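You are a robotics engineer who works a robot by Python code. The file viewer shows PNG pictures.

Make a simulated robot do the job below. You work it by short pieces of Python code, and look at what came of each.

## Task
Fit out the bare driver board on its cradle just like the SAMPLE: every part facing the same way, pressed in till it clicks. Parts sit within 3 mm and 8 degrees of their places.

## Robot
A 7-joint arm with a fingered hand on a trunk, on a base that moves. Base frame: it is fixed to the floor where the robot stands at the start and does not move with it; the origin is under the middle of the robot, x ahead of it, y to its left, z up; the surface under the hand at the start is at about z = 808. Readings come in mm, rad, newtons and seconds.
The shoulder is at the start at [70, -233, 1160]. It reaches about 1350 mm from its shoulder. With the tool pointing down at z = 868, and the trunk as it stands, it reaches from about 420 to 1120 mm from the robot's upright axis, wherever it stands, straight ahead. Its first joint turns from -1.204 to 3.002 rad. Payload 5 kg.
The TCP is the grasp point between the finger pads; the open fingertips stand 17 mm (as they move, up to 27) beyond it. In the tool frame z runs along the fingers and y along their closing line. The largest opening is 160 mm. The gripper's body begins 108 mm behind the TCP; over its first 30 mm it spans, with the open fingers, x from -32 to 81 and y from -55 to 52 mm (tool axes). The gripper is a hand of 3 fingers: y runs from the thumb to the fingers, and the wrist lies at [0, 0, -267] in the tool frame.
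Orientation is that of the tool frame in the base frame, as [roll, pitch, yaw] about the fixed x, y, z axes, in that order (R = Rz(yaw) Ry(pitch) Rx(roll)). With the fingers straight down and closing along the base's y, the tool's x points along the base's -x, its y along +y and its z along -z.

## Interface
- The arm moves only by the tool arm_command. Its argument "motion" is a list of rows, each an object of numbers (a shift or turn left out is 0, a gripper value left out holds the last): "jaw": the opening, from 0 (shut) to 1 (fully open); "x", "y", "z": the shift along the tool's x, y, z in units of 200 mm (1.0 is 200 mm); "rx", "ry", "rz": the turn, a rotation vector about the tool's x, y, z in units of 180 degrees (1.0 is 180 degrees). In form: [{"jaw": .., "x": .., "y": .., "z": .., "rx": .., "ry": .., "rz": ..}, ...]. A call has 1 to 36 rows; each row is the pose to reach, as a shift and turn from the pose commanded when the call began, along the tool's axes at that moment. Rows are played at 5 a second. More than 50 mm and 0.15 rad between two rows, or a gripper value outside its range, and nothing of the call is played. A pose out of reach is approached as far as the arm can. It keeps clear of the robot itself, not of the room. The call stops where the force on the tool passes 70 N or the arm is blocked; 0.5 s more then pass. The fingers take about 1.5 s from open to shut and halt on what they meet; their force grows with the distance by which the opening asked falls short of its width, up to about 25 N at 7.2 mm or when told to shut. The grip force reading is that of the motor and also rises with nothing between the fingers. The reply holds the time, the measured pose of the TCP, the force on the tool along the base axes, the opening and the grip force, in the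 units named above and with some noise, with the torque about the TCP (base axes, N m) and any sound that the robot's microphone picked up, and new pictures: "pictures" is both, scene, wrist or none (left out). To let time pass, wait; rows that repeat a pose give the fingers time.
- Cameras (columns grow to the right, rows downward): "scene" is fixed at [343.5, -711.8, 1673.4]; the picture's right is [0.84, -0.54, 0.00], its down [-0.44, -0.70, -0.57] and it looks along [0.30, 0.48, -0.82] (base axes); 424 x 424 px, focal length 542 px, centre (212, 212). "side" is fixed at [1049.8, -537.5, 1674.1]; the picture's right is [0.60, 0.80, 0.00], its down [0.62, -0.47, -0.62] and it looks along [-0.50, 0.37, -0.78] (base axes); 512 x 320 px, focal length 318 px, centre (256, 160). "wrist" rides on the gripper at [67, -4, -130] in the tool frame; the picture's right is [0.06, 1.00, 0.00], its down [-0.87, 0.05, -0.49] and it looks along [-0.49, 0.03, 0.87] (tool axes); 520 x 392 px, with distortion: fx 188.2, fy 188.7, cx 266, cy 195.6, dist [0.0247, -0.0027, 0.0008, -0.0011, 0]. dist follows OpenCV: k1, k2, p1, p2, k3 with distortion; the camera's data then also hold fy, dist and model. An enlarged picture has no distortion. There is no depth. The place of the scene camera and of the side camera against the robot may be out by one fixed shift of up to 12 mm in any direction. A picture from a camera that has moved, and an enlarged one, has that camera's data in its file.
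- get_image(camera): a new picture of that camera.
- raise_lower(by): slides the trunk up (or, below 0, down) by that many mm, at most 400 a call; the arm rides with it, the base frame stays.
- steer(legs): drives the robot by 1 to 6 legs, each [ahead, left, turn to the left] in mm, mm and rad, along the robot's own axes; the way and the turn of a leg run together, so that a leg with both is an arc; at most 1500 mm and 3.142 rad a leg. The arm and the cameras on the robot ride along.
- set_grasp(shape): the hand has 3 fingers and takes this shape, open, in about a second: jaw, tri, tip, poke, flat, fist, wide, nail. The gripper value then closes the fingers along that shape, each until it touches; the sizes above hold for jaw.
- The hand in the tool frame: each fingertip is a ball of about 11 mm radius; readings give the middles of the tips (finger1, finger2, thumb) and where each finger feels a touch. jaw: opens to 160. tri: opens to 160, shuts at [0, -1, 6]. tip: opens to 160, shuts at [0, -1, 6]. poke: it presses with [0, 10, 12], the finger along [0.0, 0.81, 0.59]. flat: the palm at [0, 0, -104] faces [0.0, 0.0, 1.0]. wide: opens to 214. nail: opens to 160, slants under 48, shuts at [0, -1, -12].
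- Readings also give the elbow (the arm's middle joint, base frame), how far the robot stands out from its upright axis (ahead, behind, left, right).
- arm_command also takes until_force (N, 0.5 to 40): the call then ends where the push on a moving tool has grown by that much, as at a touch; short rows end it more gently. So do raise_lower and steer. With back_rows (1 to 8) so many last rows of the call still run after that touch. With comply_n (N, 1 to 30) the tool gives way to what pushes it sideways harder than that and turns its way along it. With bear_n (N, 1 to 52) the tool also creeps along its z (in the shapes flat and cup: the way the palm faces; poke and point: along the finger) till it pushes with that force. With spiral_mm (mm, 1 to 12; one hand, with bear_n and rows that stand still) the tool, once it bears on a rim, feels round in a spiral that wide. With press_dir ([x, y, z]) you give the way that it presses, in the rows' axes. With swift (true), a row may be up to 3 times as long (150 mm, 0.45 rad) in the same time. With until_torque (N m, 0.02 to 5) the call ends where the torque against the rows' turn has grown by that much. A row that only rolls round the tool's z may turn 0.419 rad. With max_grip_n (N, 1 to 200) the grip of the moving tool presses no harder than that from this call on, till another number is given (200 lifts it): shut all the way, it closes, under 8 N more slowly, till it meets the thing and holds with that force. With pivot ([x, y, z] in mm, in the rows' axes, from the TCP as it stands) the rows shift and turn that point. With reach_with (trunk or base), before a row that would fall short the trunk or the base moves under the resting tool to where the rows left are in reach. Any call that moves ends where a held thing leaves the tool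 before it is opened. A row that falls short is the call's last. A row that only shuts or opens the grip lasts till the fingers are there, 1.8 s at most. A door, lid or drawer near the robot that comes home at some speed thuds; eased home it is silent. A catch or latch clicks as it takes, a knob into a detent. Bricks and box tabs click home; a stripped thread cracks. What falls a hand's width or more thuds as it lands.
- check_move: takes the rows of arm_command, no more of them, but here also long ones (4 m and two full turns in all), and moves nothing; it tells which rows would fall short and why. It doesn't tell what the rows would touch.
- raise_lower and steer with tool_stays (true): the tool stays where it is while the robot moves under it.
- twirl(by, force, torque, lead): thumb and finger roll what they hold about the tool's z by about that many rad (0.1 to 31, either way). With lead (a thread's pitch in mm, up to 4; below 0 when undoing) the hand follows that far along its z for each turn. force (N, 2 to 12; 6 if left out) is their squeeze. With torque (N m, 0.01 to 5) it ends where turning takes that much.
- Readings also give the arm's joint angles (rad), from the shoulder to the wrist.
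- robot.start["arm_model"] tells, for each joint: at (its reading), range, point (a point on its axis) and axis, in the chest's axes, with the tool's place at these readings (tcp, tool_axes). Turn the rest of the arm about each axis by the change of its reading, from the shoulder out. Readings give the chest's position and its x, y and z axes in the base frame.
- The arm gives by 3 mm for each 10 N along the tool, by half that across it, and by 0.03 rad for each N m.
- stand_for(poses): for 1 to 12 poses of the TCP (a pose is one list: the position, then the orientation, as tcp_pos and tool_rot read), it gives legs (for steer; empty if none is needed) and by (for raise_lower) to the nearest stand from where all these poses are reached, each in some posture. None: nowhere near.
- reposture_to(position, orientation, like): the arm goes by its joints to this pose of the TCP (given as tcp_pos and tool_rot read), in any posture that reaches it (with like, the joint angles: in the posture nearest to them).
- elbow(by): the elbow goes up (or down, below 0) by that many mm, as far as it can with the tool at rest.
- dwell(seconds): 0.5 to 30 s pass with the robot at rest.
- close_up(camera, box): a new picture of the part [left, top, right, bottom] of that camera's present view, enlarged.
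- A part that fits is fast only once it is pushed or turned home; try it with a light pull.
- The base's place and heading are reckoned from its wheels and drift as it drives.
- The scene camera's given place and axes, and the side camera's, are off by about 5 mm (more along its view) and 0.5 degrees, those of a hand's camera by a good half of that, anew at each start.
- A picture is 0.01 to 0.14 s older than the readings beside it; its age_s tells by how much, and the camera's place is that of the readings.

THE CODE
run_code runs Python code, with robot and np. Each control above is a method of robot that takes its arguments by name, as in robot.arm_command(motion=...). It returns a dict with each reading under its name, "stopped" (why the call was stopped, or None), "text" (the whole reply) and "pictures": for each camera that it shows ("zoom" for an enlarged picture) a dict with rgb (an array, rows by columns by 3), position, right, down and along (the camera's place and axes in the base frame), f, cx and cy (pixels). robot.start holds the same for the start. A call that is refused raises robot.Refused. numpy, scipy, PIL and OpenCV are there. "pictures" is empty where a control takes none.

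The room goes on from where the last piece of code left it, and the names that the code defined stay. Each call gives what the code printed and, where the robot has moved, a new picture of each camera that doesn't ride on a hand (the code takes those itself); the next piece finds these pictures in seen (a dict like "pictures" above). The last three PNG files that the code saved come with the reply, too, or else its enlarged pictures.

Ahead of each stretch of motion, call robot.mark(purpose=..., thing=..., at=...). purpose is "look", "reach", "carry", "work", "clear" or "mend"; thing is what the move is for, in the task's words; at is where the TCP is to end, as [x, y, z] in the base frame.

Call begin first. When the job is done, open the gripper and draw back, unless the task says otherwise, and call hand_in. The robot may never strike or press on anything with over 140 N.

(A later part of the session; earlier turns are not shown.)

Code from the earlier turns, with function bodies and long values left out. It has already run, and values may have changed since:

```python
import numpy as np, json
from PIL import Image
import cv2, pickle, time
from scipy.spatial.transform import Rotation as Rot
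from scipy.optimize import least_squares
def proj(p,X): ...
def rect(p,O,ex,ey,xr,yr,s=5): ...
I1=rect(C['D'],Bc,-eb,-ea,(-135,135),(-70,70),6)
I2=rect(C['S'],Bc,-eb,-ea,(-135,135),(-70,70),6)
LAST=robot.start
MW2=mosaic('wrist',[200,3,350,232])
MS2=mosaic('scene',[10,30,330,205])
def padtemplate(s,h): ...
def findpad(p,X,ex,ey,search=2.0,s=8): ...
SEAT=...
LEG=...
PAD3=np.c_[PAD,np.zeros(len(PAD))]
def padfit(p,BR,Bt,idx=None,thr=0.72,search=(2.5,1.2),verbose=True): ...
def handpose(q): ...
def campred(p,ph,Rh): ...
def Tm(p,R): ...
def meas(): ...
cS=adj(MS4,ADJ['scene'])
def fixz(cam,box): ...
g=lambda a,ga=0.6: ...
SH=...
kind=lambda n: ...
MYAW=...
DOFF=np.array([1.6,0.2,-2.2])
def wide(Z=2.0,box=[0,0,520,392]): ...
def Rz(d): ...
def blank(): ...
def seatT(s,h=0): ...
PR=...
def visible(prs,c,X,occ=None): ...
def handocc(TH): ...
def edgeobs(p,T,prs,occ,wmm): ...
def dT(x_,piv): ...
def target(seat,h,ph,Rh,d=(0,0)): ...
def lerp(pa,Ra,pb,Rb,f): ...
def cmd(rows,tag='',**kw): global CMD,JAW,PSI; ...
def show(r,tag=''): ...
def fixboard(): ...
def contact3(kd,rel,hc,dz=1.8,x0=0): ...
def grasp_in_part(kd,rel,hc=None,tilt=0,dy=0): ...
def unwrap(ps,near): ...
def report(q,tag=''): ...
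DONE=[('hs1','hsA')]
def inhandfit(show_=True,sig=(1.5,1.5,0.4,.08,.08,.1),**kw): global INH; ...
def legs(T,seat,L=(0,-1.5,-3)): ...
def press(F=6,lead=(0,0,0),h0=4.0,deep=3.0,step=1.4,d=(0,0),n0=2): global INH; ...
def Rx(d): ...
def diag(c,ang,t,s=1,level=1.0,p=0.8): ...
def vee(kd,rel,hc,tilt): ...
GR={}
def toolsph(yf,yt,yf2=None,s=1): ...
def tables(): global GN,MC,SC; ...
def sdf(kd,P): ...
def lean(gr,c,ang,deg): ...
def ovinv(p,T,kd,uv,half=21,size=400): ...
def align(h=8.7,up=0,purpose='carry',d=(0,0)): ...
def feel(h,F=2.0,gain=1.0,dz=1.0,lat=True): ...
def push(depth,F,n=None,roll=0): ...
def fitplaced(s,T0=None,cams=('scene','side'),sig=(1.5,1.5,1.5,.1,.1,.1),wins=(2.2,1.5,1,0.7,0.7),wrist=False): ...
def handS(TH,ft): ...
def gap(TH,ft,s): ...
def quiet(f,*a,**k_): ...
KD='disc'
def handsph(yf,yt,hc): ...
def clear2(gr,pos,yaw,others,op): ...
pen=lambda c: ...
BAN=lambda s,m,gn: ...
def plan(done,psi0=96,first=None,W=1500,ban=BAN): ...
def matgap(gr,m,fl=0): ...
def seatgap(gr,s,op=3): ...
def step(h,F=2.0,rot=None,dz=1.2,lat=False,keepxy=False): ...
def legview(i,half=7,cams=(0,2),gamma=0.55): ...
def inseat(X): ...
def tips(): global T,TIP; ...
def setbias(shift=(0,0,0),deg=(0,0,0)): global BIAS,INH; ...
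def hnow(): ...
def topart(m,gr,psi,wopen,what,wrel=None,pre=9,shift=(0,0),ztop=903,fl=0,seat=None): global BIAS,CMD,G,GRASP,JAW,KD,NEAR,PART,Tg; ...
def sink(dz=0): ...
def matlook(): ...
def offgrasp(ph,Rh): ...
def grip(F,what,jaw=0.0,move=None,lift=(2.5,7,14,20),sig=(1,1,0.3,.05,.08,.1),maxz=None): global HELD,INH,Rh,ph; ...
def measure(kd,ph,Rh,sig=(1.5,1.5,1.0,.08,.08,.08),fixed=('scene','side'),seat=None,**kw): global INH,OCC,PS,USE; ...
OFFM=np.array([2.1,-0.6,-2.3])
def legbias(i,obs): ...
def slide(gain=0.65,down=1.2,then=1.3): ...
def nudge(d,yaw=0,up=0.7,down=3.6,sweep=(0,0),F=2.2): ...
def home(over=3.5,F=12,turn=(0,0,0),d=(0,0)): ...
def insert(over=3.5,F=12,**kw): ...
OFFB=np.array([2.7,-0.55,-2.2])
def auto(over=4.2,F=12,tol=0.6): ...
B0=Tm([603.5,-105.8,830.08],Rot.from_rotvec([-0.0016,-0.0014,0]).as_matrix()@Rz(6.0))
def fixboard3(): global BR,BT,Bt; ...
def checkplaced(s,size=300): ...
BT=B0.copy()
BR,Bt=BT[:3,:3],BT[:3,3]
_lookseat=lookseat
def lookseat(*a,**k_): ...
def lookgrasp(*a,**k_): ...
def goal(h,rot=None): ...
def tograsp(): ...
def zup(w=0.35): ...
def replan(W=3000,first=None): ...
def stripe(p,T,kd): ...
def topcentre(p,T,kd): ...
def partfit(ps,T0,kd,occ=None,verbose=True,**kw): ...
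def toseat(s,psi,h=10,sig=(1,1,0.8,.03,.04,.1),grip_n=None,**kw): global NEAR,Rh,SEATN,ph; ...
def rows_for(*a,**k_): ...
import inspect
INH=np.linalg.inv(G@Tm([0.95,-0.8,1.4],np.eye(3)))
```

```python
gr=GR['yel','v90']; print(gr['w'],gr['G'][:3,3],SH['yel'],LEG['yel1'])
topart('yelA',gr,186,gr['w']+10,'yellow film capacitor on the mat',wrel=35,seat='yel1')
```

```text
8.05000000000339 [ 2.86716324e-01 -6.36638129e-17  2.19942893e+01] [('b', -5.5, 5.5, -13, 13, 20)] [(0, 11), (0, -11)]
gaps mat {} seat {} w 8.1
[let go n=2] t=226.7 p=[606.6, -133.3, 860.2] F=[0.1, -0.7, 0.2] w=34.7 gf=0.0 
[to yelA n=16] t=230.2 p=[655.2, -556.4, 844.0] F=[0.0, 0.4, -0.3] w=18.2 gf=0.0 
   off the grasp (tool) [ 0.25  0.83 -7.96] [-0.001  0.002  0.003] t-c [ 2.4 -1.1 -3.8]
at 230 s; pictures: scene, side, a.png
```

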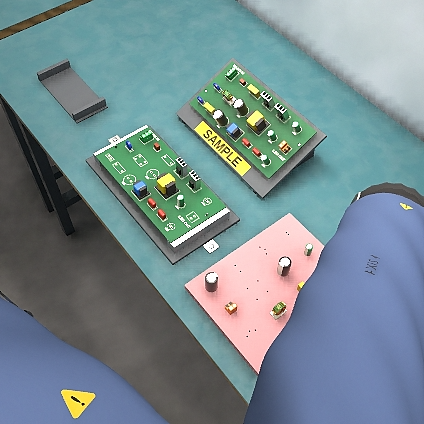

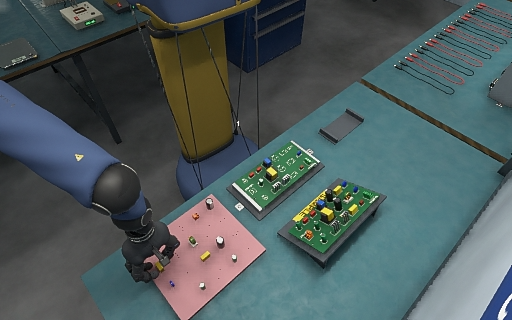

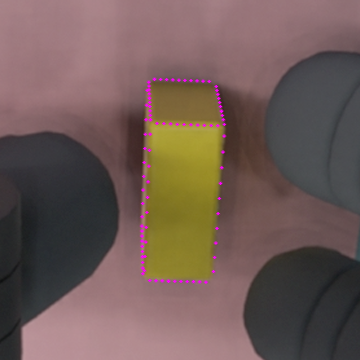

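```python
OFFM[2]=-3.7; sink(); checkplaced('trafoY')
```

```text
[sink n=3] t=231.1 p=[656.2, -556.5, 835.1] F=[-0.2, -0.6, 1.0] w=18.2 gf=0.0 
   off the grasp (tool) [ 0.   -0.64  0.13] [-0.001  0.003  0.004] t-c [ 2.2 -0.3 -3.9]
   placed trafoY: off [-0.1  0.  -0.7] deg [-0.3  0.2 -0.1] | board ([20, 20], array([ 0.25, -0.03,  0.2 ]), 0.03)
at 231 s; pictures: scene, side, a.png
```

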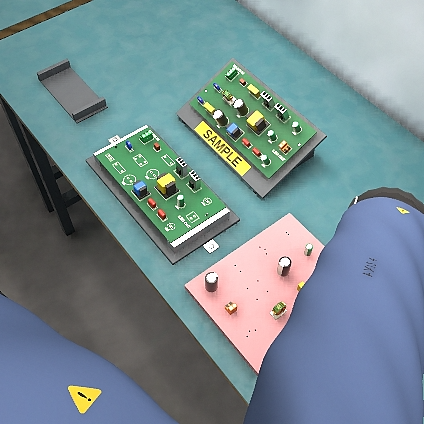

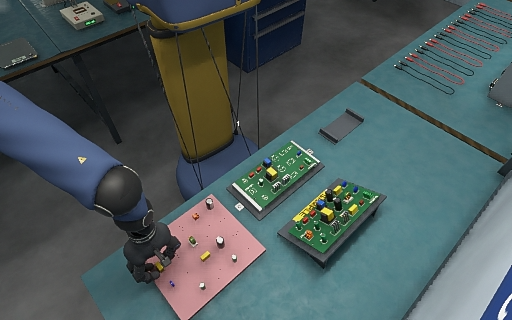

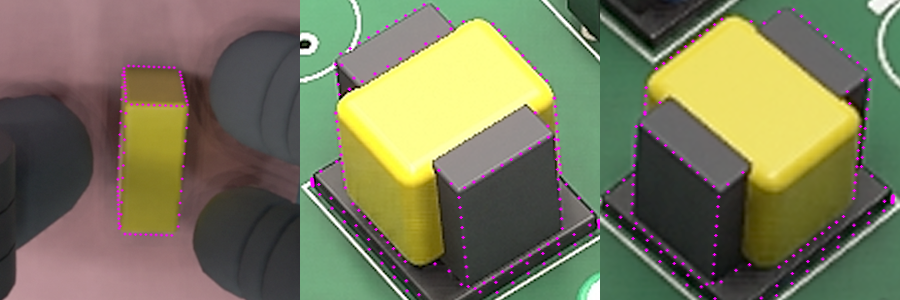

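```python
grip(9,'yellow film capacitor',maxz=1.5)
```

```text
[close n=1] t=232.4 p=[656.2, -556.4, 835.0] F=[-0.2, -0.4, -0.4] w=6.4 gf=9.3 mean force: [0.03, -0.11, 0.23] | touch: [[12.6, 6.0, 5.7], [-14.2, 5.6, 6.2], [0.1, -5.0, 5.0]]
   off the grasp (tool) [ 0.77 -0.63  0.84] [-0.001  0.004  0.003] t-c [ 3.  -0.2 -4.6]
   fit [58] med 0.2 shift [ 0.5  -0.21 -0.03] turn [ 0.6  0.4 -0.9]
[lift n=4] t=233.7 p=[655.9, -555.3, 855.1] F=[-0.8, -0.1, -0.5] w=6.3 gf=9.1 touch: [[11.2, 5.9, 6.3], [-13.4, 4.6, 6.0], [0.2, -4.9, 4.0]]
   fit [58] med 0.14 shift [ 0.17  0.05 -0.04] turn [0.6 1.  0.3]
   tips [[15.1, 13.1, 5.9], [-15.1, 13.5, 6.1], [-0.3, -14.9, 4.5]]
at 234 s; pictures: scene, side, a.png
```

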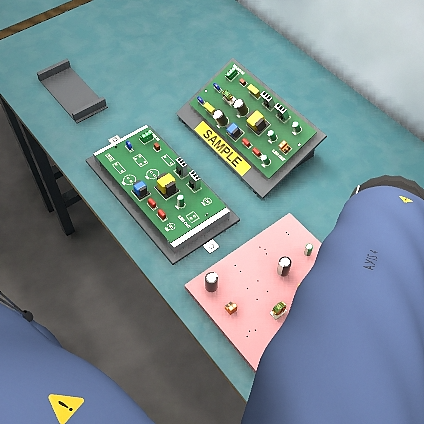

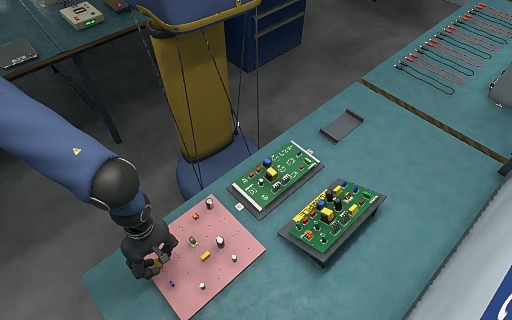

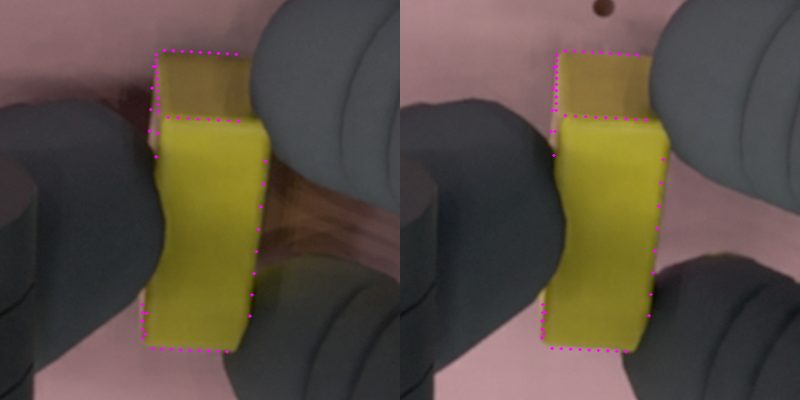

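```python
OFFB[2]=OFFM[2]=-2.7
toseat('yel1',96)
```

```text
[carry n=18] t=237.5 p=[641.6, -69.4, 865.0] F=[0.0, 0.3, -0.4] w=6.3 gf=8.6 touch: [[12.0, 5.7, 5.6], [-14.2, 4.6, 6.1], [0.0, -4.0, 4.6]]
   board ([19, 11], array([ 0.26, -0.01,  0.2 ]), 0.03)
   fit [56, 41, 52] med 0.18 shift [-0.24  0.17 -0.65] turn [-0.2 -1.6 -0.6]
   base [ 0.35  1.26 11.04] deg [-0.2 -1.4 -0.6] | tips off [[0.7, 1.2], [0.4, 1.2]] | balls [16.9 16.1 16.7] | t-c [ 2.8  0.6 -1. ]
at 238 s; pictures: scene, side, a.png
```

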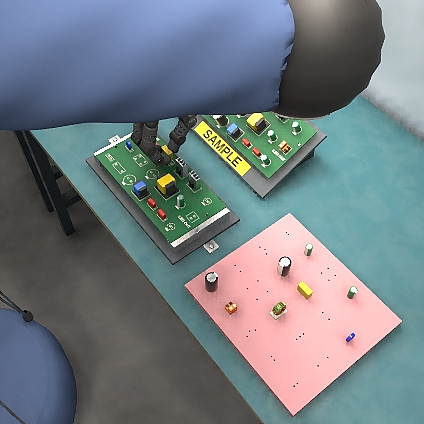

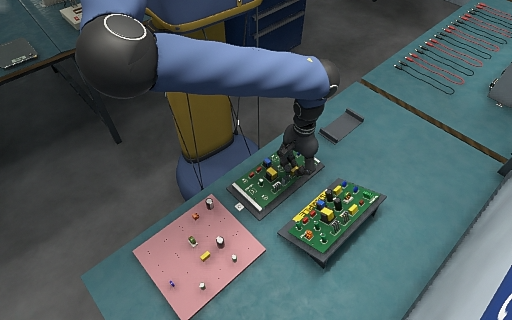

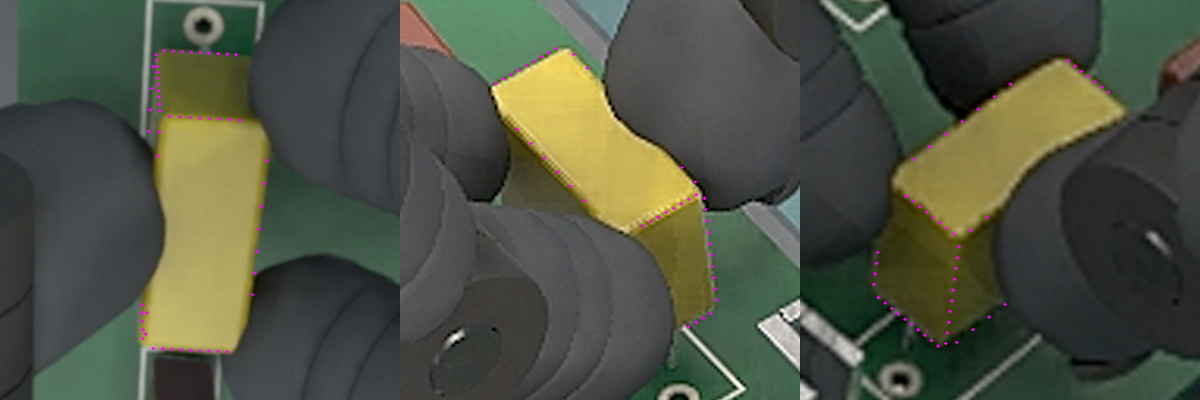

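```python
step(7.8); inv=legview(1,cams=(0,1,2))
```

```text
[step n=2] t=238.2 p=[643.0, -72.8, 862.5] F=[0.4, 0.2, -0.3] w=6.3 gf=9.0 touch: [[12.2, 5.7, 5.9], [-14.8, 5.4, 6.0], [0.1, -4.6, 5.3]]
   fit [55, 39, 51] med 0.17 shift [ 0.01  0.25 -0.47] turn [-0.5 -0.4 -0. ]
   base [0.3  0.65 8.36] deg [-0.4 -1.8 -0.6] | tips off [[0.6, 0.6], [0.4, 0.6]] | balls [17.3 16.8 17. ] | t-c [ 3.1  0.3 -0.9]
at 238 s; pictures: scene, side, a.png, b.png
```

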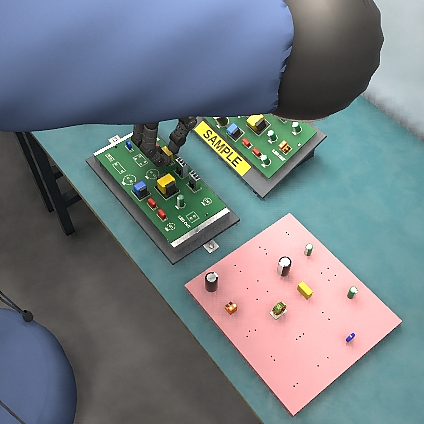

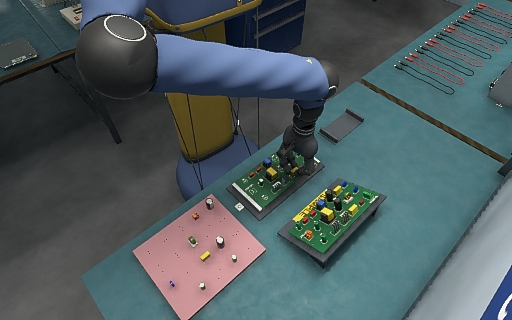

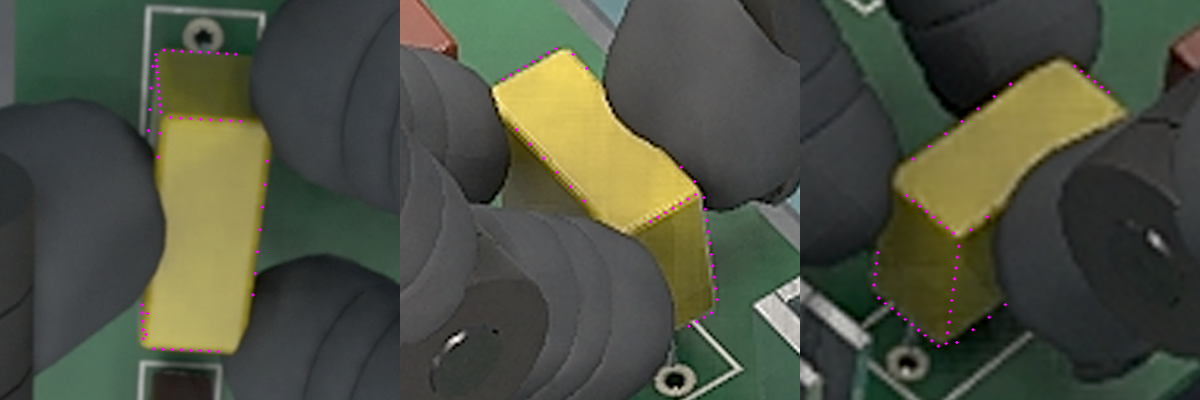

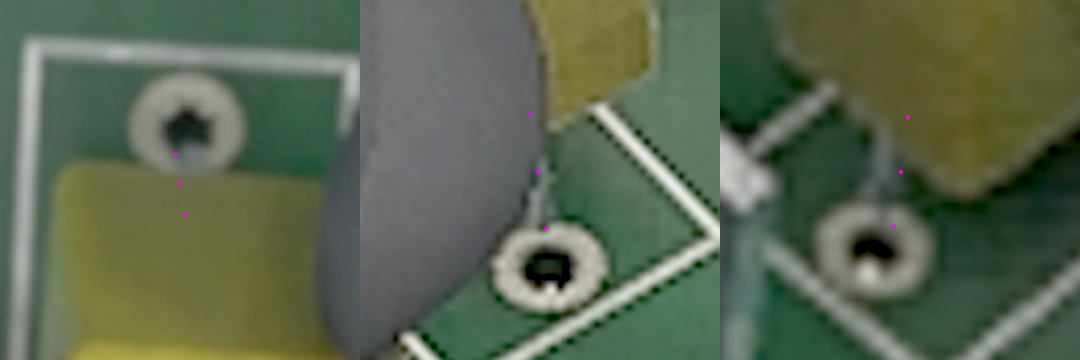

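```python
ok=insert(3.8,12,keepxy=True)
```

```text
[step n=3] t=239.5 p=[644.6, -72.8, 858.4] F=[-0.2, 0.5, -0.5] w=6.3 gf=8.9 touch: [[12.6, 5.8, 6.1], [-13.4, 4.5, 5.9], [0.4, -4.5, 4.7]] | stopped in row 3: the force on the tool changed by as much as was asked; th
Traceback (most recent call last):
  File "code45", line 11, in boardlook
    p=wide(3.0,[130,0,410,330]); pm,Rm=meas(); q,I_,U=padfit(campred(p,pm+DOFF,Rm),BR,Bt,verbose=verbose); return report(q)
                                                      ~~~~~~^^^^^^^^^^^^^^^^^^^^^^^^^^^^^^^^^^^^^^^^^^^^^
  File "code17", line 20, in padfit
    q,xx,e=pnp(p,X[I_],np.array(U))
           ~~~^^^^^^^^^^^^^^^^^^^^^
  File "code16", line 9, in pnp
    s=least_squares(f,np.zeros(6),loss='soft_l1',f_scale=0.5,x_scale=[1,1,1,.005,.005,.005]); q=adj(p,s.x); return q,s.x,np.sqrt(np.mean((proj(q,X)-uv)**2))
  File "code16", line 7, in f
    r=((proj(adj(p,x_),X)-uv)).ravel()
        ~~~~~~~~~~~~~~~~~^~~
ValueError: operands could not be broadcast together with shapes (0,2) (0,)
at 240 s; pictures: scene, side, 1237_zoom.png, 1238_zoom.png, 1239_zoom.png
```

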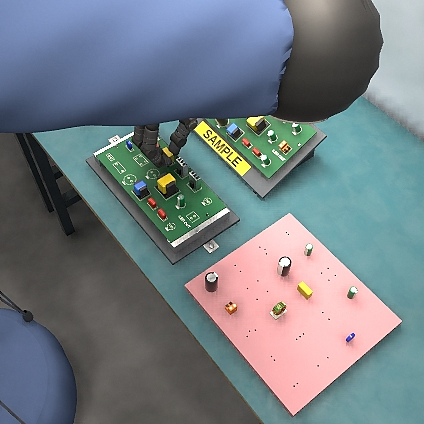

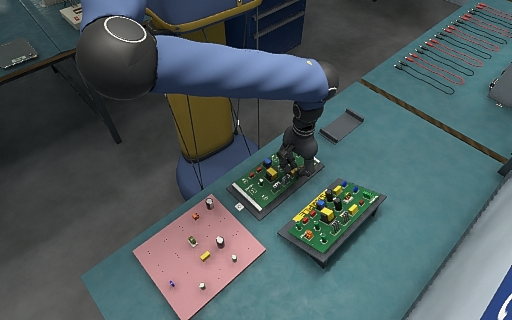

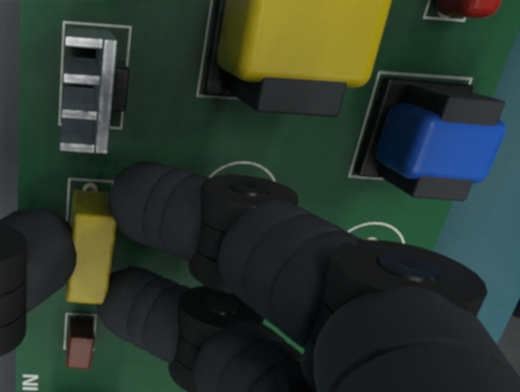

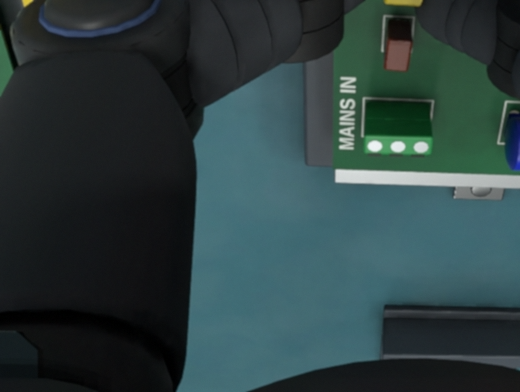

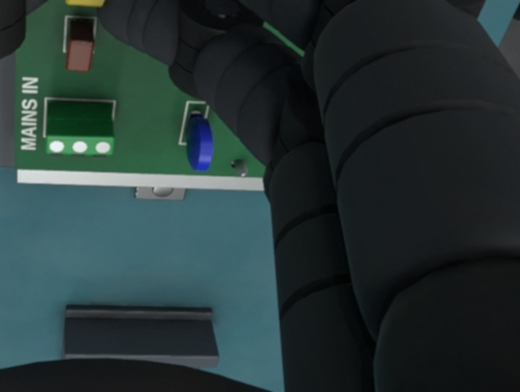

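```python
print(LAST['text'][:600]); blank()
```

```text
time_s: 239.5
tcp_pos: [644.6, -72.8, 858.4]
tool_rot: [3.12, -0.025, -1.456]
ft_force: [-0.2, 0.5, -0.5]
wrist_torque: [0.03, 0.03, -0.02]
grip_width: 6.3
finger_force: 8.9
shape: tip
fingertips: [[15.1, 13.1, 5.9], [-15.1, 13.5, 6.1], [-0.3, -14.9, 4.5]]
touch: [[12.6, 5.8, 6.1], [-13.4, 4.5, 5.9], [0.4, -4.5, 4.7]]
joint angles: [1.489, 0.449, -1.976, 1.868, -1.199, -0.188, -0.286]
elbow: [586.5, -445.3, 1393.0]
joints allow a turn about the tool's z of: [3.316, -2.793]
trunk travel left (down, up): [-841.0, 99.0]
robot x, y, heading: [0.8, 0.3, -0.003]
stands out: [732.0, 280.0, 280.0, 538
at 240 s; pictures: z.png
```

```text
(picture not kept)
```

```python
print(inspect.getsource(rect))
q_,I_,U=padfit(cS,BR,Bt,search=(4,1.5,1.2))
S_=6; OR=rect(q_,Bt,BR[:,0],BR[:,1],(-75,75),(-140,140),S_); print(OR.shape)
Image.fromarray(np.rot90(OR)).save('a.png')
```

```text
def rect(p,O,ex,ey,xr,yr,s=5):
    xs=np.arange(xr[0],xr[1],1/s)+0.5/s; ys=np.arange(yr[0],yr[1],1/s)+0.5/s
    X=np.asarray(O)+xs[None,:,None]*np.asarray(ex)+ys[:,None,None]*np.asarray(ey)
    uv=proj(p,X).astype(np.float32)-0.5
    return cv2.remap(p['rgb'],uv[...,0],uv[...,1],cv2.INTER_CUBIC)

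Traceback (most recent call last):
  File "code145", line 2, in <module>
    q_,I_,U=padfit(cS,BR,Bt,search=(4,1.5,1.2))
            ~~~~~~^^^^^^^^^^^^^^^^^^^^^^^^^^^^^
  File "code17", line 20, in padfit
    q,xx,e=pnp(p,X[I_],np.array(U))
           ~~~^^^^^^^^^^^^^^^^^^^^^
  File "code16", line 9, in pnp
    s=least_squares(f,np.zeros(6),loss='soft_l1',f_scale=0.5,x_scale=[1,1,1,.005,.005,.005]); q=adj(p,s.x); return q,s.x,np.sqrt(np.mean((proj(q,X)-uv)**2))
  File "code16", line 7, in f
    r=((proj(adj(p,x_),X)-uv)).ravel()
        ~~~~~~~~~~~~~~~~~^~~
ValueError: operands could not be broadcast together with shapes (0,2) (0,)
at 240 s; pictures: none, as the robot has not moved
```

```python
def th(im,h=380): 
    return cv2.resize(im,(int(im.shape[1]*h/im.shape[0]),h),interpolation=cv2.INTER_AREA)
r1=np.hstack([th(x_['rgb']) for x_ in (cS,MS2,MW2)]); r2=np.hstack([th(x_) for x_ in (I1,I2)])
Image.fromarray(r1).save('a.png'); Image.fromarray(r2).save('b.png')
```

```text
at 240 s; pictures: a.png, b.png
```

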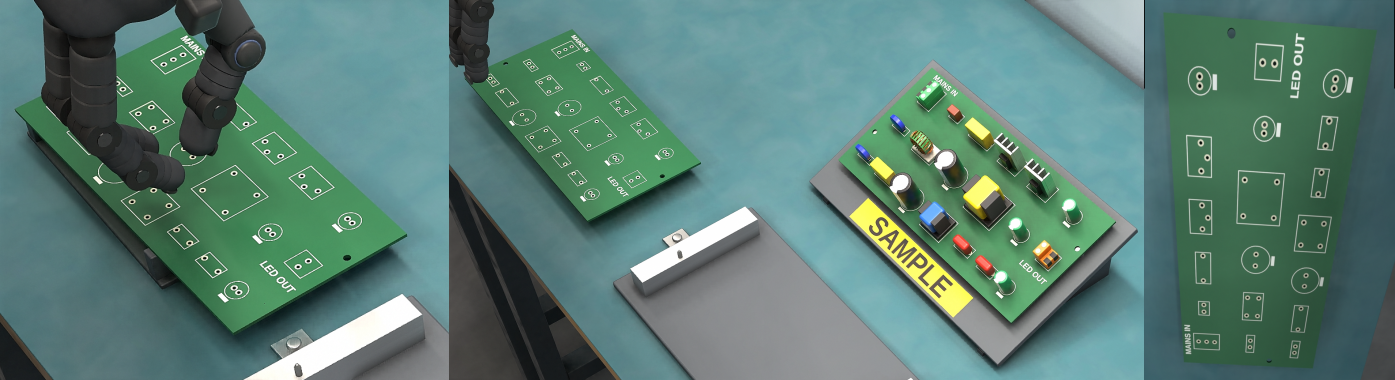

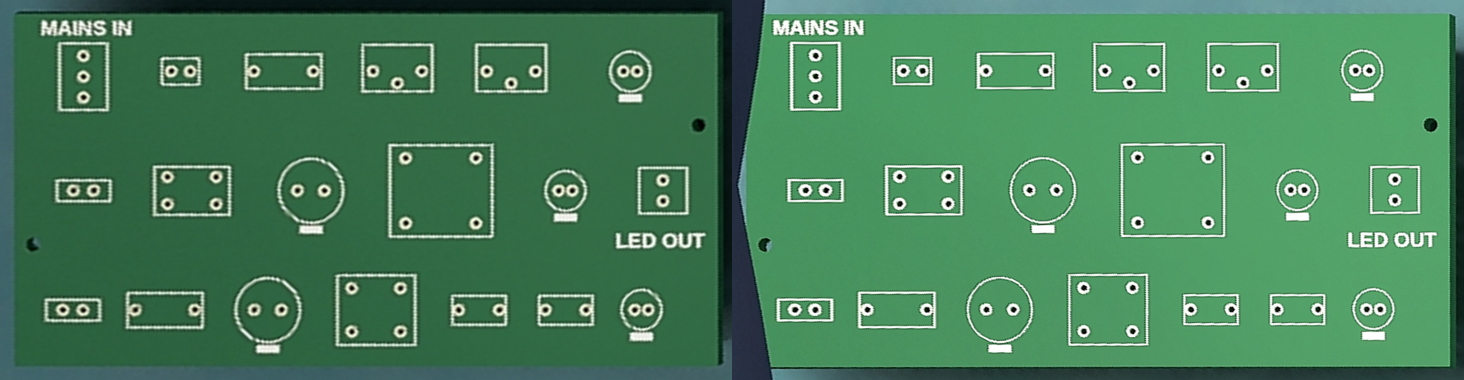

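```python
from scipy.ndimage import map_coordinates, gaussian_filter1d
Rch=I2[...,0].astype(np.float32); tp_=padtemplate(6,int(2.3*6)); hh=tp_.shape[0]//2
cc=cv2.matchTemplate(Rch,tp_,cv2.TM_CCOEFF_NORMED)
# rough map: green(42,104)->(83,76)*2.21 ; sm3(-44,-102)->(641,309)*2.21
k=840/380; A0=lambda a,b:np.array([83*k+(104-b)*(641-83)*k/206, 76*k+(42-a)*(309-76)*k/86])
src=[];dst=[]
for a,b,_ in PAD3:
    u=A0(a,b).astype(int)-hh; W_=cc[u[1]-9:u[1]+10,u[0]-9:u[0]+10]; j,i=np.unravel_index(W_.argmax(),W_.shape); j+=u[1]-9; i+=u[0]-9
    if cc[j,i]<0.7: continue
    dx=0.5*(cc[j,i-1]-cc[j,i+1])/(cc[j,i-1]-2*cc[j,i]+cc[j,i+1]); dy=0.5*(cc[j-1,i]-cc[j+1,i])/(cc[j-1,i]-2*cc[j,i]+cc[j+1,i])
    src.append((a,b)); dst.append((i+dx+hh,j+dy+hh))
src=np.array(src);dst=np.array(dst); HH,_=cv2.findHomography(src,dst,0); toI=lambda P:cv2.perspectiveTransform(np.asarray(P,float).reshape(-1,1,2),HH).reshape(np.shape(P))
print(len(src),np.abs(toI(src)-dst).max()/6, PAD3[:,2].max())
def samp(P): u=toI(P); return map_coordinates(Rch,[u[...,1],u[...,0]],order=1)
SILK={}
for s,(a,b) in SEAT.items():
    kd=kind(s); out=[]
    if kd in('sm','big'):
        r=np.arange(6,15,0.05); ang=np.radians(np.arange(-120,121,5)); pr=samp(np.stack([a+r[:,None]*np.cos(ang),b+r[:,None]*np.sin(ang)],-1)).mean(1); SILK[s]=('c',r[gaussian_filter1d(pr,4).argmax()])
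    else:
        ext=np.array([[min(x_[1] for x_ in SH[kd] if x_[0]=='b'),max(x_[2] for x_ in SH[kd] if x_[0]=='b')],[min(x_[3] for x_ in SH[kd] if x_[0]=='b'),max(x_[4] for x_ in SH[kd] if x_[0]=='b')]]) if any(x_[0]=='b' for x_ in SH[kd]) else np.array([[-3,3],[-8,8.]])
        for ax in(0,1):
            for e in ext[ax]:
                r=e+np.sign(e)*np.arange(-1,4.5,0.05); t=np.linspace(ext[1-ax][0],ext[1-ax][1],40); P=np.zeros((len(r),40,2)); P[...,ax]=r[:,None]; P[...,1-ax]=t
                pr=np.percentile(samp(P+[a,b]),25,axis=1); out.append(round(float(r[gaussian_filter1d(pr,4).argmax()]),2))
        SILK[s]=('b',*out)
    print(s,SILK[s])
```

```text
47 0.09591875599873372 0.0
green ('b', -12.2, 12.25, -8.85, 8.85)
fuse ('b', -4.9, 4.8, -6.7, 7.0)
yel1 ('b', -6.4, 6.25, -13.85, 13.8)
hs1 ('b', -7.4, 9.75, -12.8, 12.85)
hs2 ('b', -7.4, 9.8, -12.85, 12.85)
sm1 ('c', np.float64(7.349999999999995))
disc1 ('b', -3.9, 3.75, -9.8, 9.85)
toroid ('b', -8.95, 8.75, -13.85, 13.8)
big1 ('c', np.float64(11.79999999999998))
trafoY ('b', -16.9, 16.75, -18.85, 18.85)
sm2 ('c', np.float64(7.299999999999995))
orange ('b', -8.4, 8.45, -8.85, 8.8)
disc2 ('b', -3.9, 3.75, -9.9, 9.9)
yel2 ('b', -6.4, 6.3, -13.8, 13.85)
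big2 ('c', np.float64(11.79999999999998))
trafoB ('b', -12.9, 12.75, -14.3, 14.35)
red1 ('b', -5.4, 5.25, -9.8, 9.85)
red2 ('b', -5.4, 5.25, -9.8, 9.85)
sm3 ('c', np.float64(7.349999999999995))
at 240 s; pictures: none, as the robot has not moved
```

```python
LP=[];LN=[]
for s,(a,b) in SEAT.items():
    v=SILK[s]
    if v[0]=='c':
        r=7.33 if v[1]<9 else 11.8
        for t in np.arange(-150,151,np.degrees(1.3/r)): n_=np.array([np.cos(np.radians(t)),np.sin(np.radians(t)),0]); LP.append(np.array([a,b,0])+r*n_); LN.append(n_)
    else:
        a0,a1=(v[1]+.05,v[2]+.05); hb=(v[4]-v[3])/2
        for e in (a0,a1):
            for t in np.arange(-hb+1.5,hb-1.4,1.3): LP.append([a+e,b+t,0]); LN.append([1,0,0])
        for e in (-hb,hb):
            for t in np.arange(a0+1.5,a1-1.4,1.3): LP.append([a+t,b+e,0]); LN.append([0,1,0])
LP=np.array(LP,float);LN=np.array(LN,float); ok_=np.linalg.norm(LP[:,None]-PAD3[None],axis=2).min(1)>3.4; LP,LN=LP[ok_],LN[ok_]; print(len(LP))
def unocc(X,c,TH,held=True):
    ok=np.ones(len(X),bool); oc=handocc(TH)
    for Tp,kd,o in [(seatT(d[0]),kind(d[0]),None) for d in DONE]+[(TH@INH,KD,oc)]:
        Ti=np.linalg.inv(Tp); f=lambda Y:Y@Ti[:3,:3].T+Ti[:3,3]
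        ok&=visible(PR[kd],f(c),f(X),None if o is None else np.c_[f(o[:,:3]),o[:,3]])
    return ok
def ridges(q,X,N,se):
    t=np.arange(-se-1.2,se+1.21,0.1); Tn=np.cross([0,0,1.],N); P=X[:,None,None]+t[None,:,None,None]*N[:,None,None]+np.array([-.45,0,.45])[None,None,:,None]*Tn[:,None,None]
    u=proj(q,P)-0.5; H,W=q['rgb'].shape[:2]; ins=((u[...,0]>1)&(u[...,0]<W-2)&(u[...,1]>1)&(u[...,1]<H-2)).all((1,2))
    Cc=np.stack([map_coordinates(q['rgb'][...,k].astype(np.float32),[u[...,1],u[...,0]],order=1).mean(2) for k in (0,1)],-1); I=gaussian_filter1d(Cc[...,0],1.5,axis=1)
    resp=I[:,12:-12]-np.maximum(I[:,:-24],I[:,24:]); j=resp.argmax(1); i=np.arange(len(X)); m=j+12
    gr=lambda k:Cc[i,k,1]/np.maximum(Cc[i,k,0],1)
    ok=ins&(resp[i,j]>0.35*I[i,m])&(resp[i,j]>14)&(j>0)&(j<resp.shape[1]-1)&(np.maximum(gr(m-12),gr(m+12))>1.4)&(gr(m)<1.45)
    w=np.stack([np.clip(I[i,np.clip(m+k,0,len(t)-1)]-0.5*(I[i,m]+np.maximum(I[i,m-12],I[i,m+12])),0,None) for k in range(-6,7)],1); d=t[m]+0.1*(w@np.arange(-6,7))/np.maximum(w.sum(1),1e-6)
    return ok,X+d[:,None]*N
def boardlook(verbose=True,show=False):
    global BLQ
    p=wide(3.0,[130,0,410,330]); pm,Rm=meas(); p0=pm+DOFF; y=np.zeros(6); mk=lambda y:campred(p,p0+y[:3],Rot.from_rotvec(y[3:]).as_matrix()@Rm)
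    X=LP@BR.T+Bt; N=LN@BR.T; XP=PAD3@BR.T+Bt; H,W=p['rgb'].shape[:2]
    for se in (3.0,1.6,0.9,0.6):
        q=mk(y); TH=Tm(*handpose(q)); v=unocc(X+[0,0,.05],q['position'],TH); ok,Y=ridges(q,X[v],N[v],se); Xs,Ns,U=X[v][ok],N[v][ok],proj(q,Y[ok])
        tg=proj(q,Xs+np.cross([0,0,1.],Ns))-proj(q,Xs); nn=np.c_[-tg[:,1],tg[:,0]]; nn/=np.linalg.norm(nn,axis=1)[:,None]; I_=[];UP=[]
        for i in np.where(unocc(XP+[0,0,.05],q['position'],TH))[0]:
            u=proj(q,XP[i])
            if 8<u[0]<W-8 and 8<u[1]<H-8:
                uv,sc=findpad(q,XP[i],BR[:,0],BR[:,1],max(se,1.0))
                if sc>0.72: I_.append(i);UP.append(uv)
        def f(y):
            q=mk(y); return np.r_[((proj(q,Xs)-U)*nn).sum(1),2*(proj(q,XP[I_])-np.array(UP)).ravel() if I_ else [],y[:3]/4,y[3:]/0.012]
        s=least_squares(f,y,loss='cauchy',f_scale=max(0.4,se*0.7),x_scale=[1,1,1,.005,.005,.005]); y=s.x
    q=mk(y); C_=np.linalg.inv(s.jac.T@s.jac)*0.3**2; BLQ=(len(Xs),len(I_),round(float(np.median(np.abs(s.fun[:len(Xs)]))),2),np.sqrt(np.diag(C_))[:3].round(2),y.round(3))
    if verbose or len(Xs)<50 or BLQ[2]>0.35 or BLQ[3].max()>0.2: print('lines, pads, med, sd, y',*BLQ,file=sys.__stdout__ if False else None)
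    if show:
        im=g(p['rgb'],0.75).copy()
        for u in proj(q,Xs)-0.5: cv2.circle(im,(int(u[0]*8),int(u[1]*8)),8,(255,0,255),-1,cv2.LINE_AA,3)
        Image.fromarray(im).save('b.png')
    return report(q)
import sys
_=boardlook(show=True); _=boardlook()
```

```text
902
lines, pads, med, sd, y 315 0 0.08 [0.02 0.02 0.04] [-1.898e+00  1.061e+00  9.880e-01 -0.000e+00 -1.000e-03  3.000e-03]
   true [644.3 -71.5 857.2] psi 96.7 | true-cmd [ 3.   0.  -1.2] [0.001 0.002 0.004]
lines, pads, med, sd, y 316 0 0.07 [0.02 0.02 0.04] [-1.898e+00  1.059e+00  9.880e-01 -0.000e+00 -1.000e-03  3.000e-03]
   true [644.3 -71.5 857.2] psi 96.7 | true-cmd [ 3.   0.  -1.2] [0.001 0.002 0.004]
at 240 s; pictures: b.png
```

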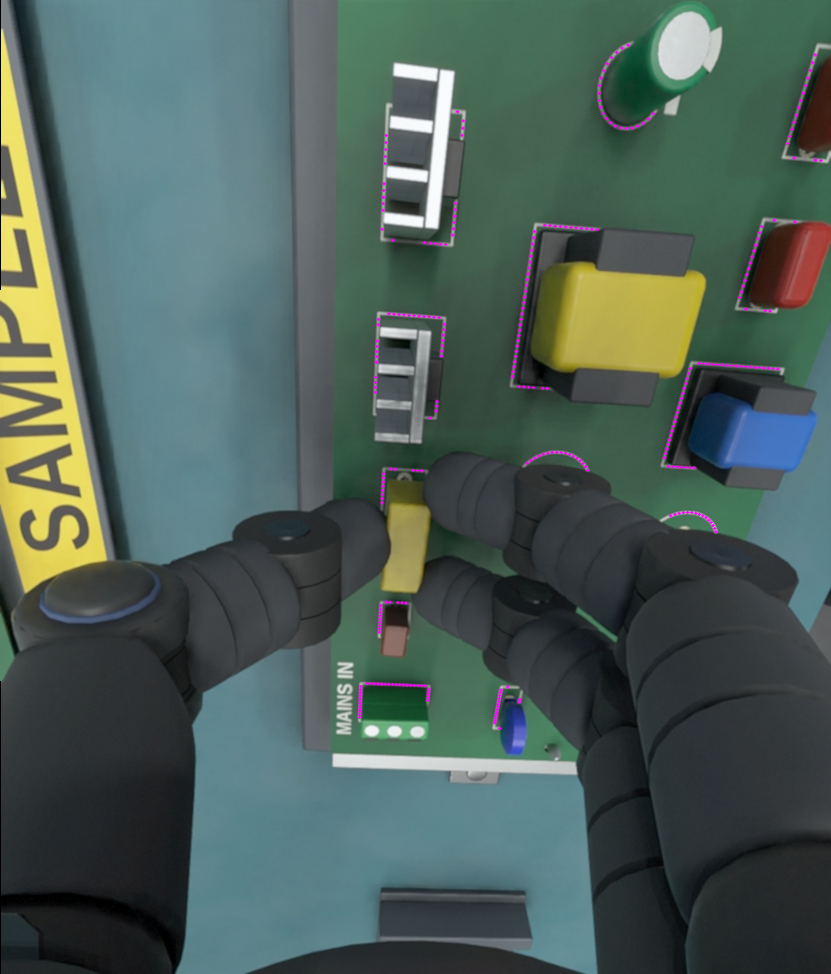

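```python
def fixboard3():
    global BR,Bt,BT
    ps=[fixz('scene',[100,125,230,255]),fixz('side',[222,140,330,208])]; TH=Tm(meas()[0]+DOFF,meas()[1]); mk=lambda y:B0@Tm([y[0],y[1],0],Rz(y[2]))
    E=np.linalg.inv(B0)@BT; y=np.array([E[0,3],E[1,3],np.degrees(np.arctan2(E[1,0],E[0,0]))])
    for se in (1.6,0.8):
        B=mk(y); w=lambda P,B:P@B[:3,:3].T+B[:3,3]; obs=[]
        for p in ps:
            v=np.where(unocc(w(LP,B)+[0,0,.05],p['position'],TH))[0]; N=LN[v]@B[:3,:3].T; X=w(LP[v],B); ok,Y=ridges(p,X,N,se); v=v[ok]
            if len(v)>25:
                tg=proj(p,X[ok]+np.cross([0,0,1.],N[ok]))-proj(p,X[ok]); nn=np.c_[-tg[:,1],tg[:,0]]; nn/=np.linalg.norm(nn,axis=1)[:,None]; obs.append((p,v,proj(p,Y[ok]),nn))
        if not obs: return
        y0=y.copy(); s=least_squares(lambda y:np.concatenate([((proj(p,w(LP[v],mk(y)))-U)*nn).sum(1) for p,v,U,nn in obs]+[(y-y0)*[0.5,0.5,1]]),y,loss='soft_l1',f_scale=0.3); y=s.x
    BT=mk(y); BR,Bt=BT[:3,:3],BT[:3,3]; return [len(o[1]) for o in obs],np.round(y,2),round(float(np.median(np.abs(s.fun))),2)
print(fixboard3())
def lookseat(*a,**k_):
    _lookseat(*a,**k_); zup()
    if BLQ[0]<60 or BLQ[2]>0.3 or BLQ[3].max()>0.15: print('   WEAK board fit',BLQ)
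lookseat(); inv=legview(1,cams=(0,1,2))
```

```text
([584, 394], array([ 0.93, -0.15,  0.03]), 0.05)
Traceback (most recent call last):
  File "code54", line 5, in partfit
    T=T0@dT(x_,piv); O=[o for o in (edgeobs(p,T,prs,occ,wmm) for p in ps) if o is not None and len(o['X'])]
                                   ^^^^^^^^^^^^^^^^^^^^^^^^^^^^^^^^^^^^^^
  File "code54", line 5, in <genexpr>
    T=T0@dT(x_,piv); O=[o for o in (edgeobs(p,T,prs,occ,wmm) for p in ps) if o is not None and len(o['X'])]
                                    ~~~~~~~^^^^^^^^^^^^^^^^^
  File "code46", line 61, in edgeobs
    v=sum(samp(p['g'],P+k_*t[:,None]) for k_ in(-1.2,0,1.2))/3; G=np.linalg.norm(gaussian_filter(v,(0,2.4,0),order=(0,1,0),mode='nearest'),axis=-1)*3
      ~~~^^^^^^^^^^^^^^^^^^^^^^^^^^^^^^^^^^^^^^^^^^^^^^^^^^^
  File "code46", line 61, in <genexpr>
    v=sum(samp(p['g'],P+k_*t[:,None]) for k_ in(-1.2,0,1.2))/3; G=np.linalg.norm(gaussian_filter(v,(0,2.4,0),order=(0,1,0),mode='nearest'),axis=-1)*3
          ~~~~^^^^^^^^^^^^^^^^^^^^^^^
TypeError: samp() takes 1 positional argument but 2 were given
at 240 s; pictures: 1261_zoom.png, 1262_zoom.png, 1263_zoom.png
```

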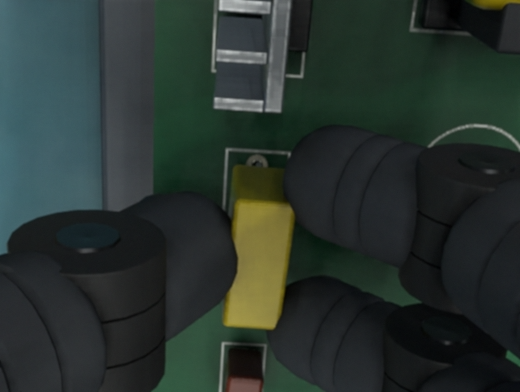

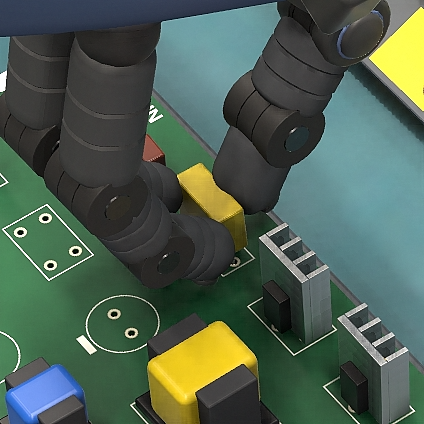

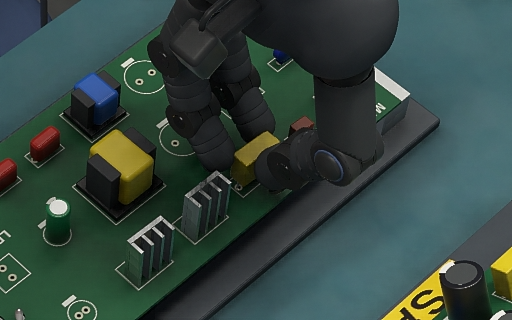

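```python
import linecache, dis, types
L46=linecache.getlines(edgeobs.__code__.co_filename); print(''.join(l for l in L46 if 'def samp' in l or 'samp=' in l.replace(' ','')))
i0=[i for i,l in enumerate(L46) if 'def samp' in l]; print(''.join(L46[i0[0]:i0[0]+4]) if i0 else 'none')
mine='k A0 src dst HH cc hh th r1 r2 ext out r t P ang S_ W_ v a0 a1 hb n_ Rch tp_ q_ I_ U LP LN ok_ u i j kd s e pr ax dx dy a b toI ridges unocc samp SILK im1 im2 ims g2 zsave ps Tp fl k_ n f'.split()
def gl(c):
    o={x.argval for x in dis.get_instructions(c) if x.opname=='LOAD_GLOBAL'}
    for k__ in c.co_consts:
        if isinstance(k__,types.CodeType): o|=gl(k__)
    return o
for nm_,fn_ in list(globals().items()):
    if isinstance(fn_,types.FunctionType) and fn_.__code__.co_filename.startswith('code'):
        x_=gl(fn_.__code__)&set(mine)
        if x_: print(nm_,fn_.__code__.co_filename,x_)
```

```text
none
samp code147 {'Rch', 'toI'}
fitedge code5 {'samp'}
matloc code43 {'samp'}
boardlook code148 {'LP', 'ridges', 'LN', 'unocc'}
edgeobs code46 {'samp'}
fixboard3 code149 {'LP', 'ridges', 'LN', 'unocc'}
stripe code108 {'samp'}
A0 code147 {'k'}
toI code147 {'HH'}
at 240 s; pictures: none, as the robot has not moved
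```

```python
def samp(img,pts,order=1):
    pts=np.asarray(pts); return np.stack([map_coordinates(img[...,c],[pts[...,1]-0.5,pts[...,0]-0.5],order=order,mode='nearest') for c in range(img.shape[2])],-1)
lookseat(); inv=legview(1,cams=(0,1,2))
```

```text
fit [56, 40, 50] med 0.12 shift [-0.02 -0.12  0.4 ] turn [-0.1 -0.3 -0.4]
   base [0.27 0.23 5.18] deg [-0.7 -2.1 -0.9] | tips off [[0.7, 0.1], [0.4, 0.1]] | balls [17.  16.4 16.5] | t-c [ 3.8 -0.2 -1.2]
at 240 s; pictures: a.png, b.png
```

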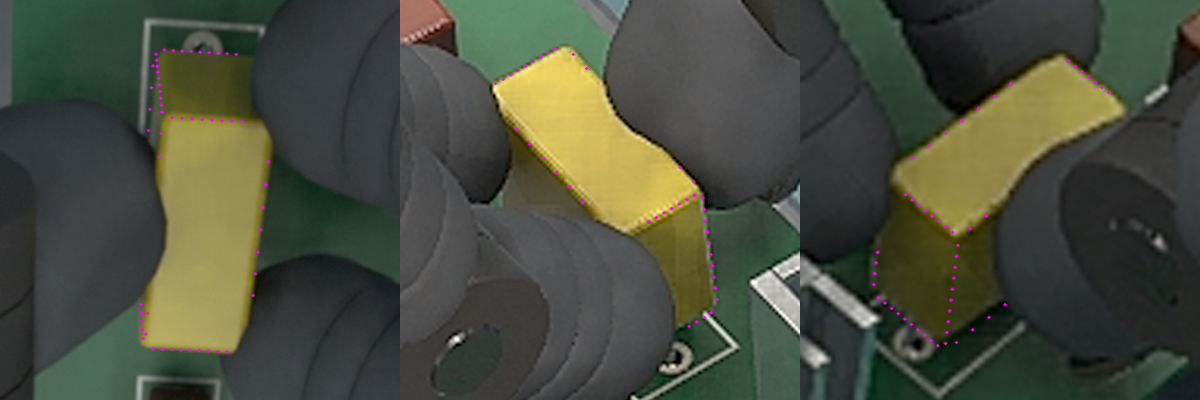

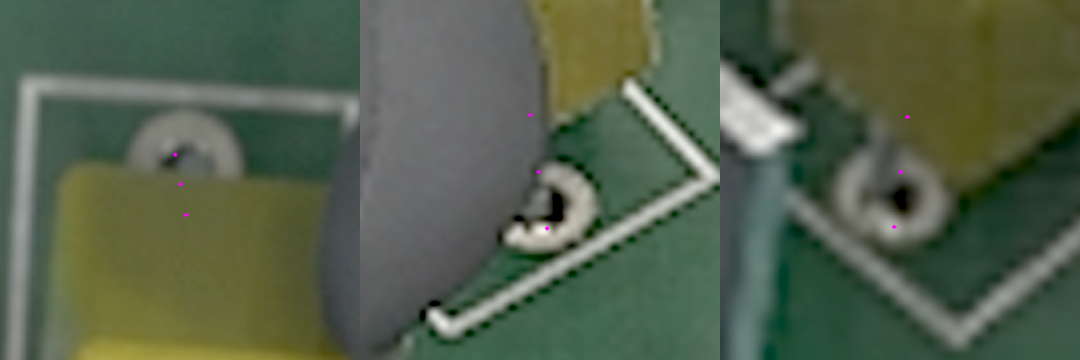

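```python
ok=home(3.6,12,d=(0.2,0))
```

```text
[press n=7] t=241.2 p=[644.4, -70.6, 853.1] F=[1.9, -1.3, 5.8] w=6.8 gf=9.4 touch: [[11.2, 6.5, 5.7], [-13.4, 4.9, 5.8], [-0.2, -6.0, 5.1]] | heard: snap
   SNAPPED
at 241 s; pictures: scene, side, z.png
```

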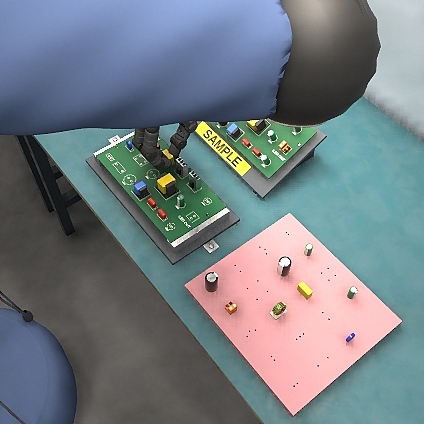

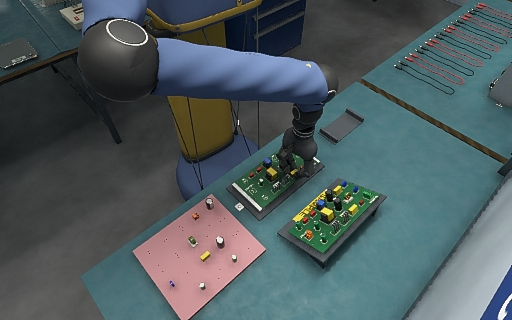

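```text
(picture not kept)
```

```python
gr=GR['big','v60']; print(gr['w'],gr['G'][:3,3],SH['big'],LEG['big1'],MYAW['bigB'])
topart('bigB',gr,66,gr['w']+9,'big black capacitor on the mat',wrel=15,seat='big1')
```

```text
12.750000000003123 [ 3.00346151 -1.73404931 35.99283682] [('c', 11, 36)] [(0, 5), (0, -5)] 0
gaps mat {} seat {'hs1': 6.4} w 12.8
[let go n=2] t=242.7 p=[644.5, -70.9, 852.9] F=[0.3, -0.2, 0.6] w=13.0 gf=0.0 
[to bigB n=14] t=245.9 p=[701.5, -391.9, 859.0] F=[-0.5, -0.4, 0.1] w=19.0 gf=0.0 
   off the grasp (tool) [-0.32 -0.8  -9.33] [ 0.002  0.004 -0.001] t-c [ 3.4 -0.8 -1.2]
at 246 s; pictures: scene, side, a.png
```

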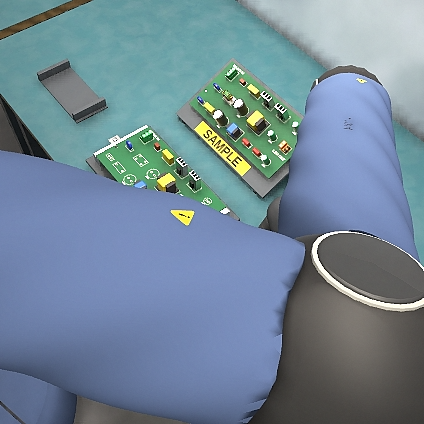

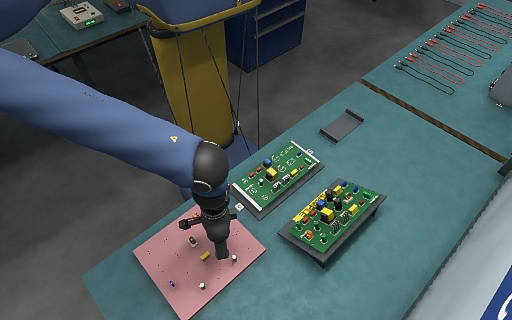

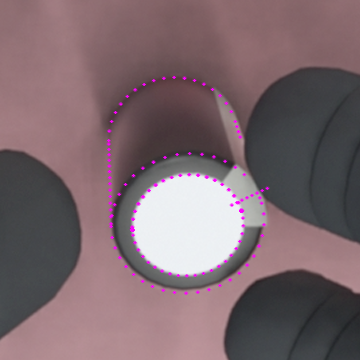

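```python
sink(); checkplaced('yel1')
```

```text
[sink n=3] t=246.8 p=[701.5, -391.1, 850.0] F=[0.0, -0.8, 0.2] w=19.0 gf=0.0 
   off the grasp (tool) [-0.19 -0.04 -0.51] [ 0.001  0.003 -0.002] t-c [ 3.1 -0.6 -0.9]
   placed yel1: off [-0.1  0.3 -1.3] deg [ 0.9  0.2 -1.3] | board ([461, 653], array([ 0.74, -0.03,  0.08]), 0.06)
at 247 s; pictures: scene, side, a.png
```

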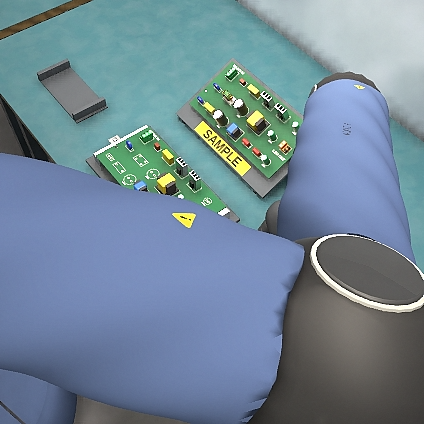

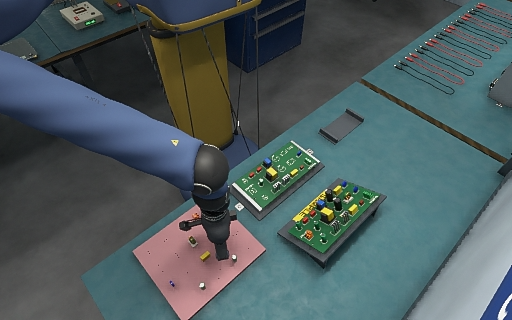

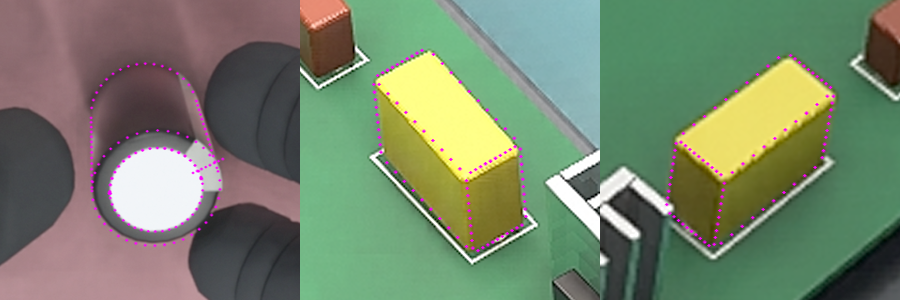

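```python
grip(5.5,'big black capacitor',sig=(1,1,0.3,.03,.03,.01)); print(INH@[0,0,31,1])
```

```text
[close n=1] t=247.7 p=[701.0, -391.1, 849.7] F=[-0.2, 0.1, 0.6] w=10.9 gf=4.1 mean force: [-0.06, -0.26, 0.5] | touch: [[7.9, 10.4, 5.5], [-8.2, 10.9, 5.7], [1.2, -6.6, 4.4]]
   off the grasp (tool) [0.11 0.33 0.03] [ 0.003  0.003 -0.002] t-c [ 2.6 -0.7 -1.4]
   top moved [-0.3125 -0.1875] 0.95
   fit [132] med 0.05 shift [0.04 0.02 0.01] turn [0.  0.1 0. ]
   stripe [(0.0, 58)]
[lift n=4] t=249.0 p=[701.2, -388.6, 869.8] F=[-1.0, 0.4, -0.2] w=10.2 gf=6.0 touch: [[7.9, 11.1, 5.5], [-8.8, 10.3, 6.1], [1.1, -6.8, 6.5]]
   top moved [-0.3125  0.4375] 0.95
   fit [121] med 0.05 shift [ 0.05 -0.04  0.03] turn [-0.1 -0.2 -0. ]
   stripe [(0.0, 58)]
   tips [[15.1, 16.1, 5.8], [-14.5, 16.4, 5.9], [-0.5, -16.7, 5.4]]
[-0.06584211  3.48397783  5.11198372  1.        ]
at 249 s; pictures: scene, side, a.png
```

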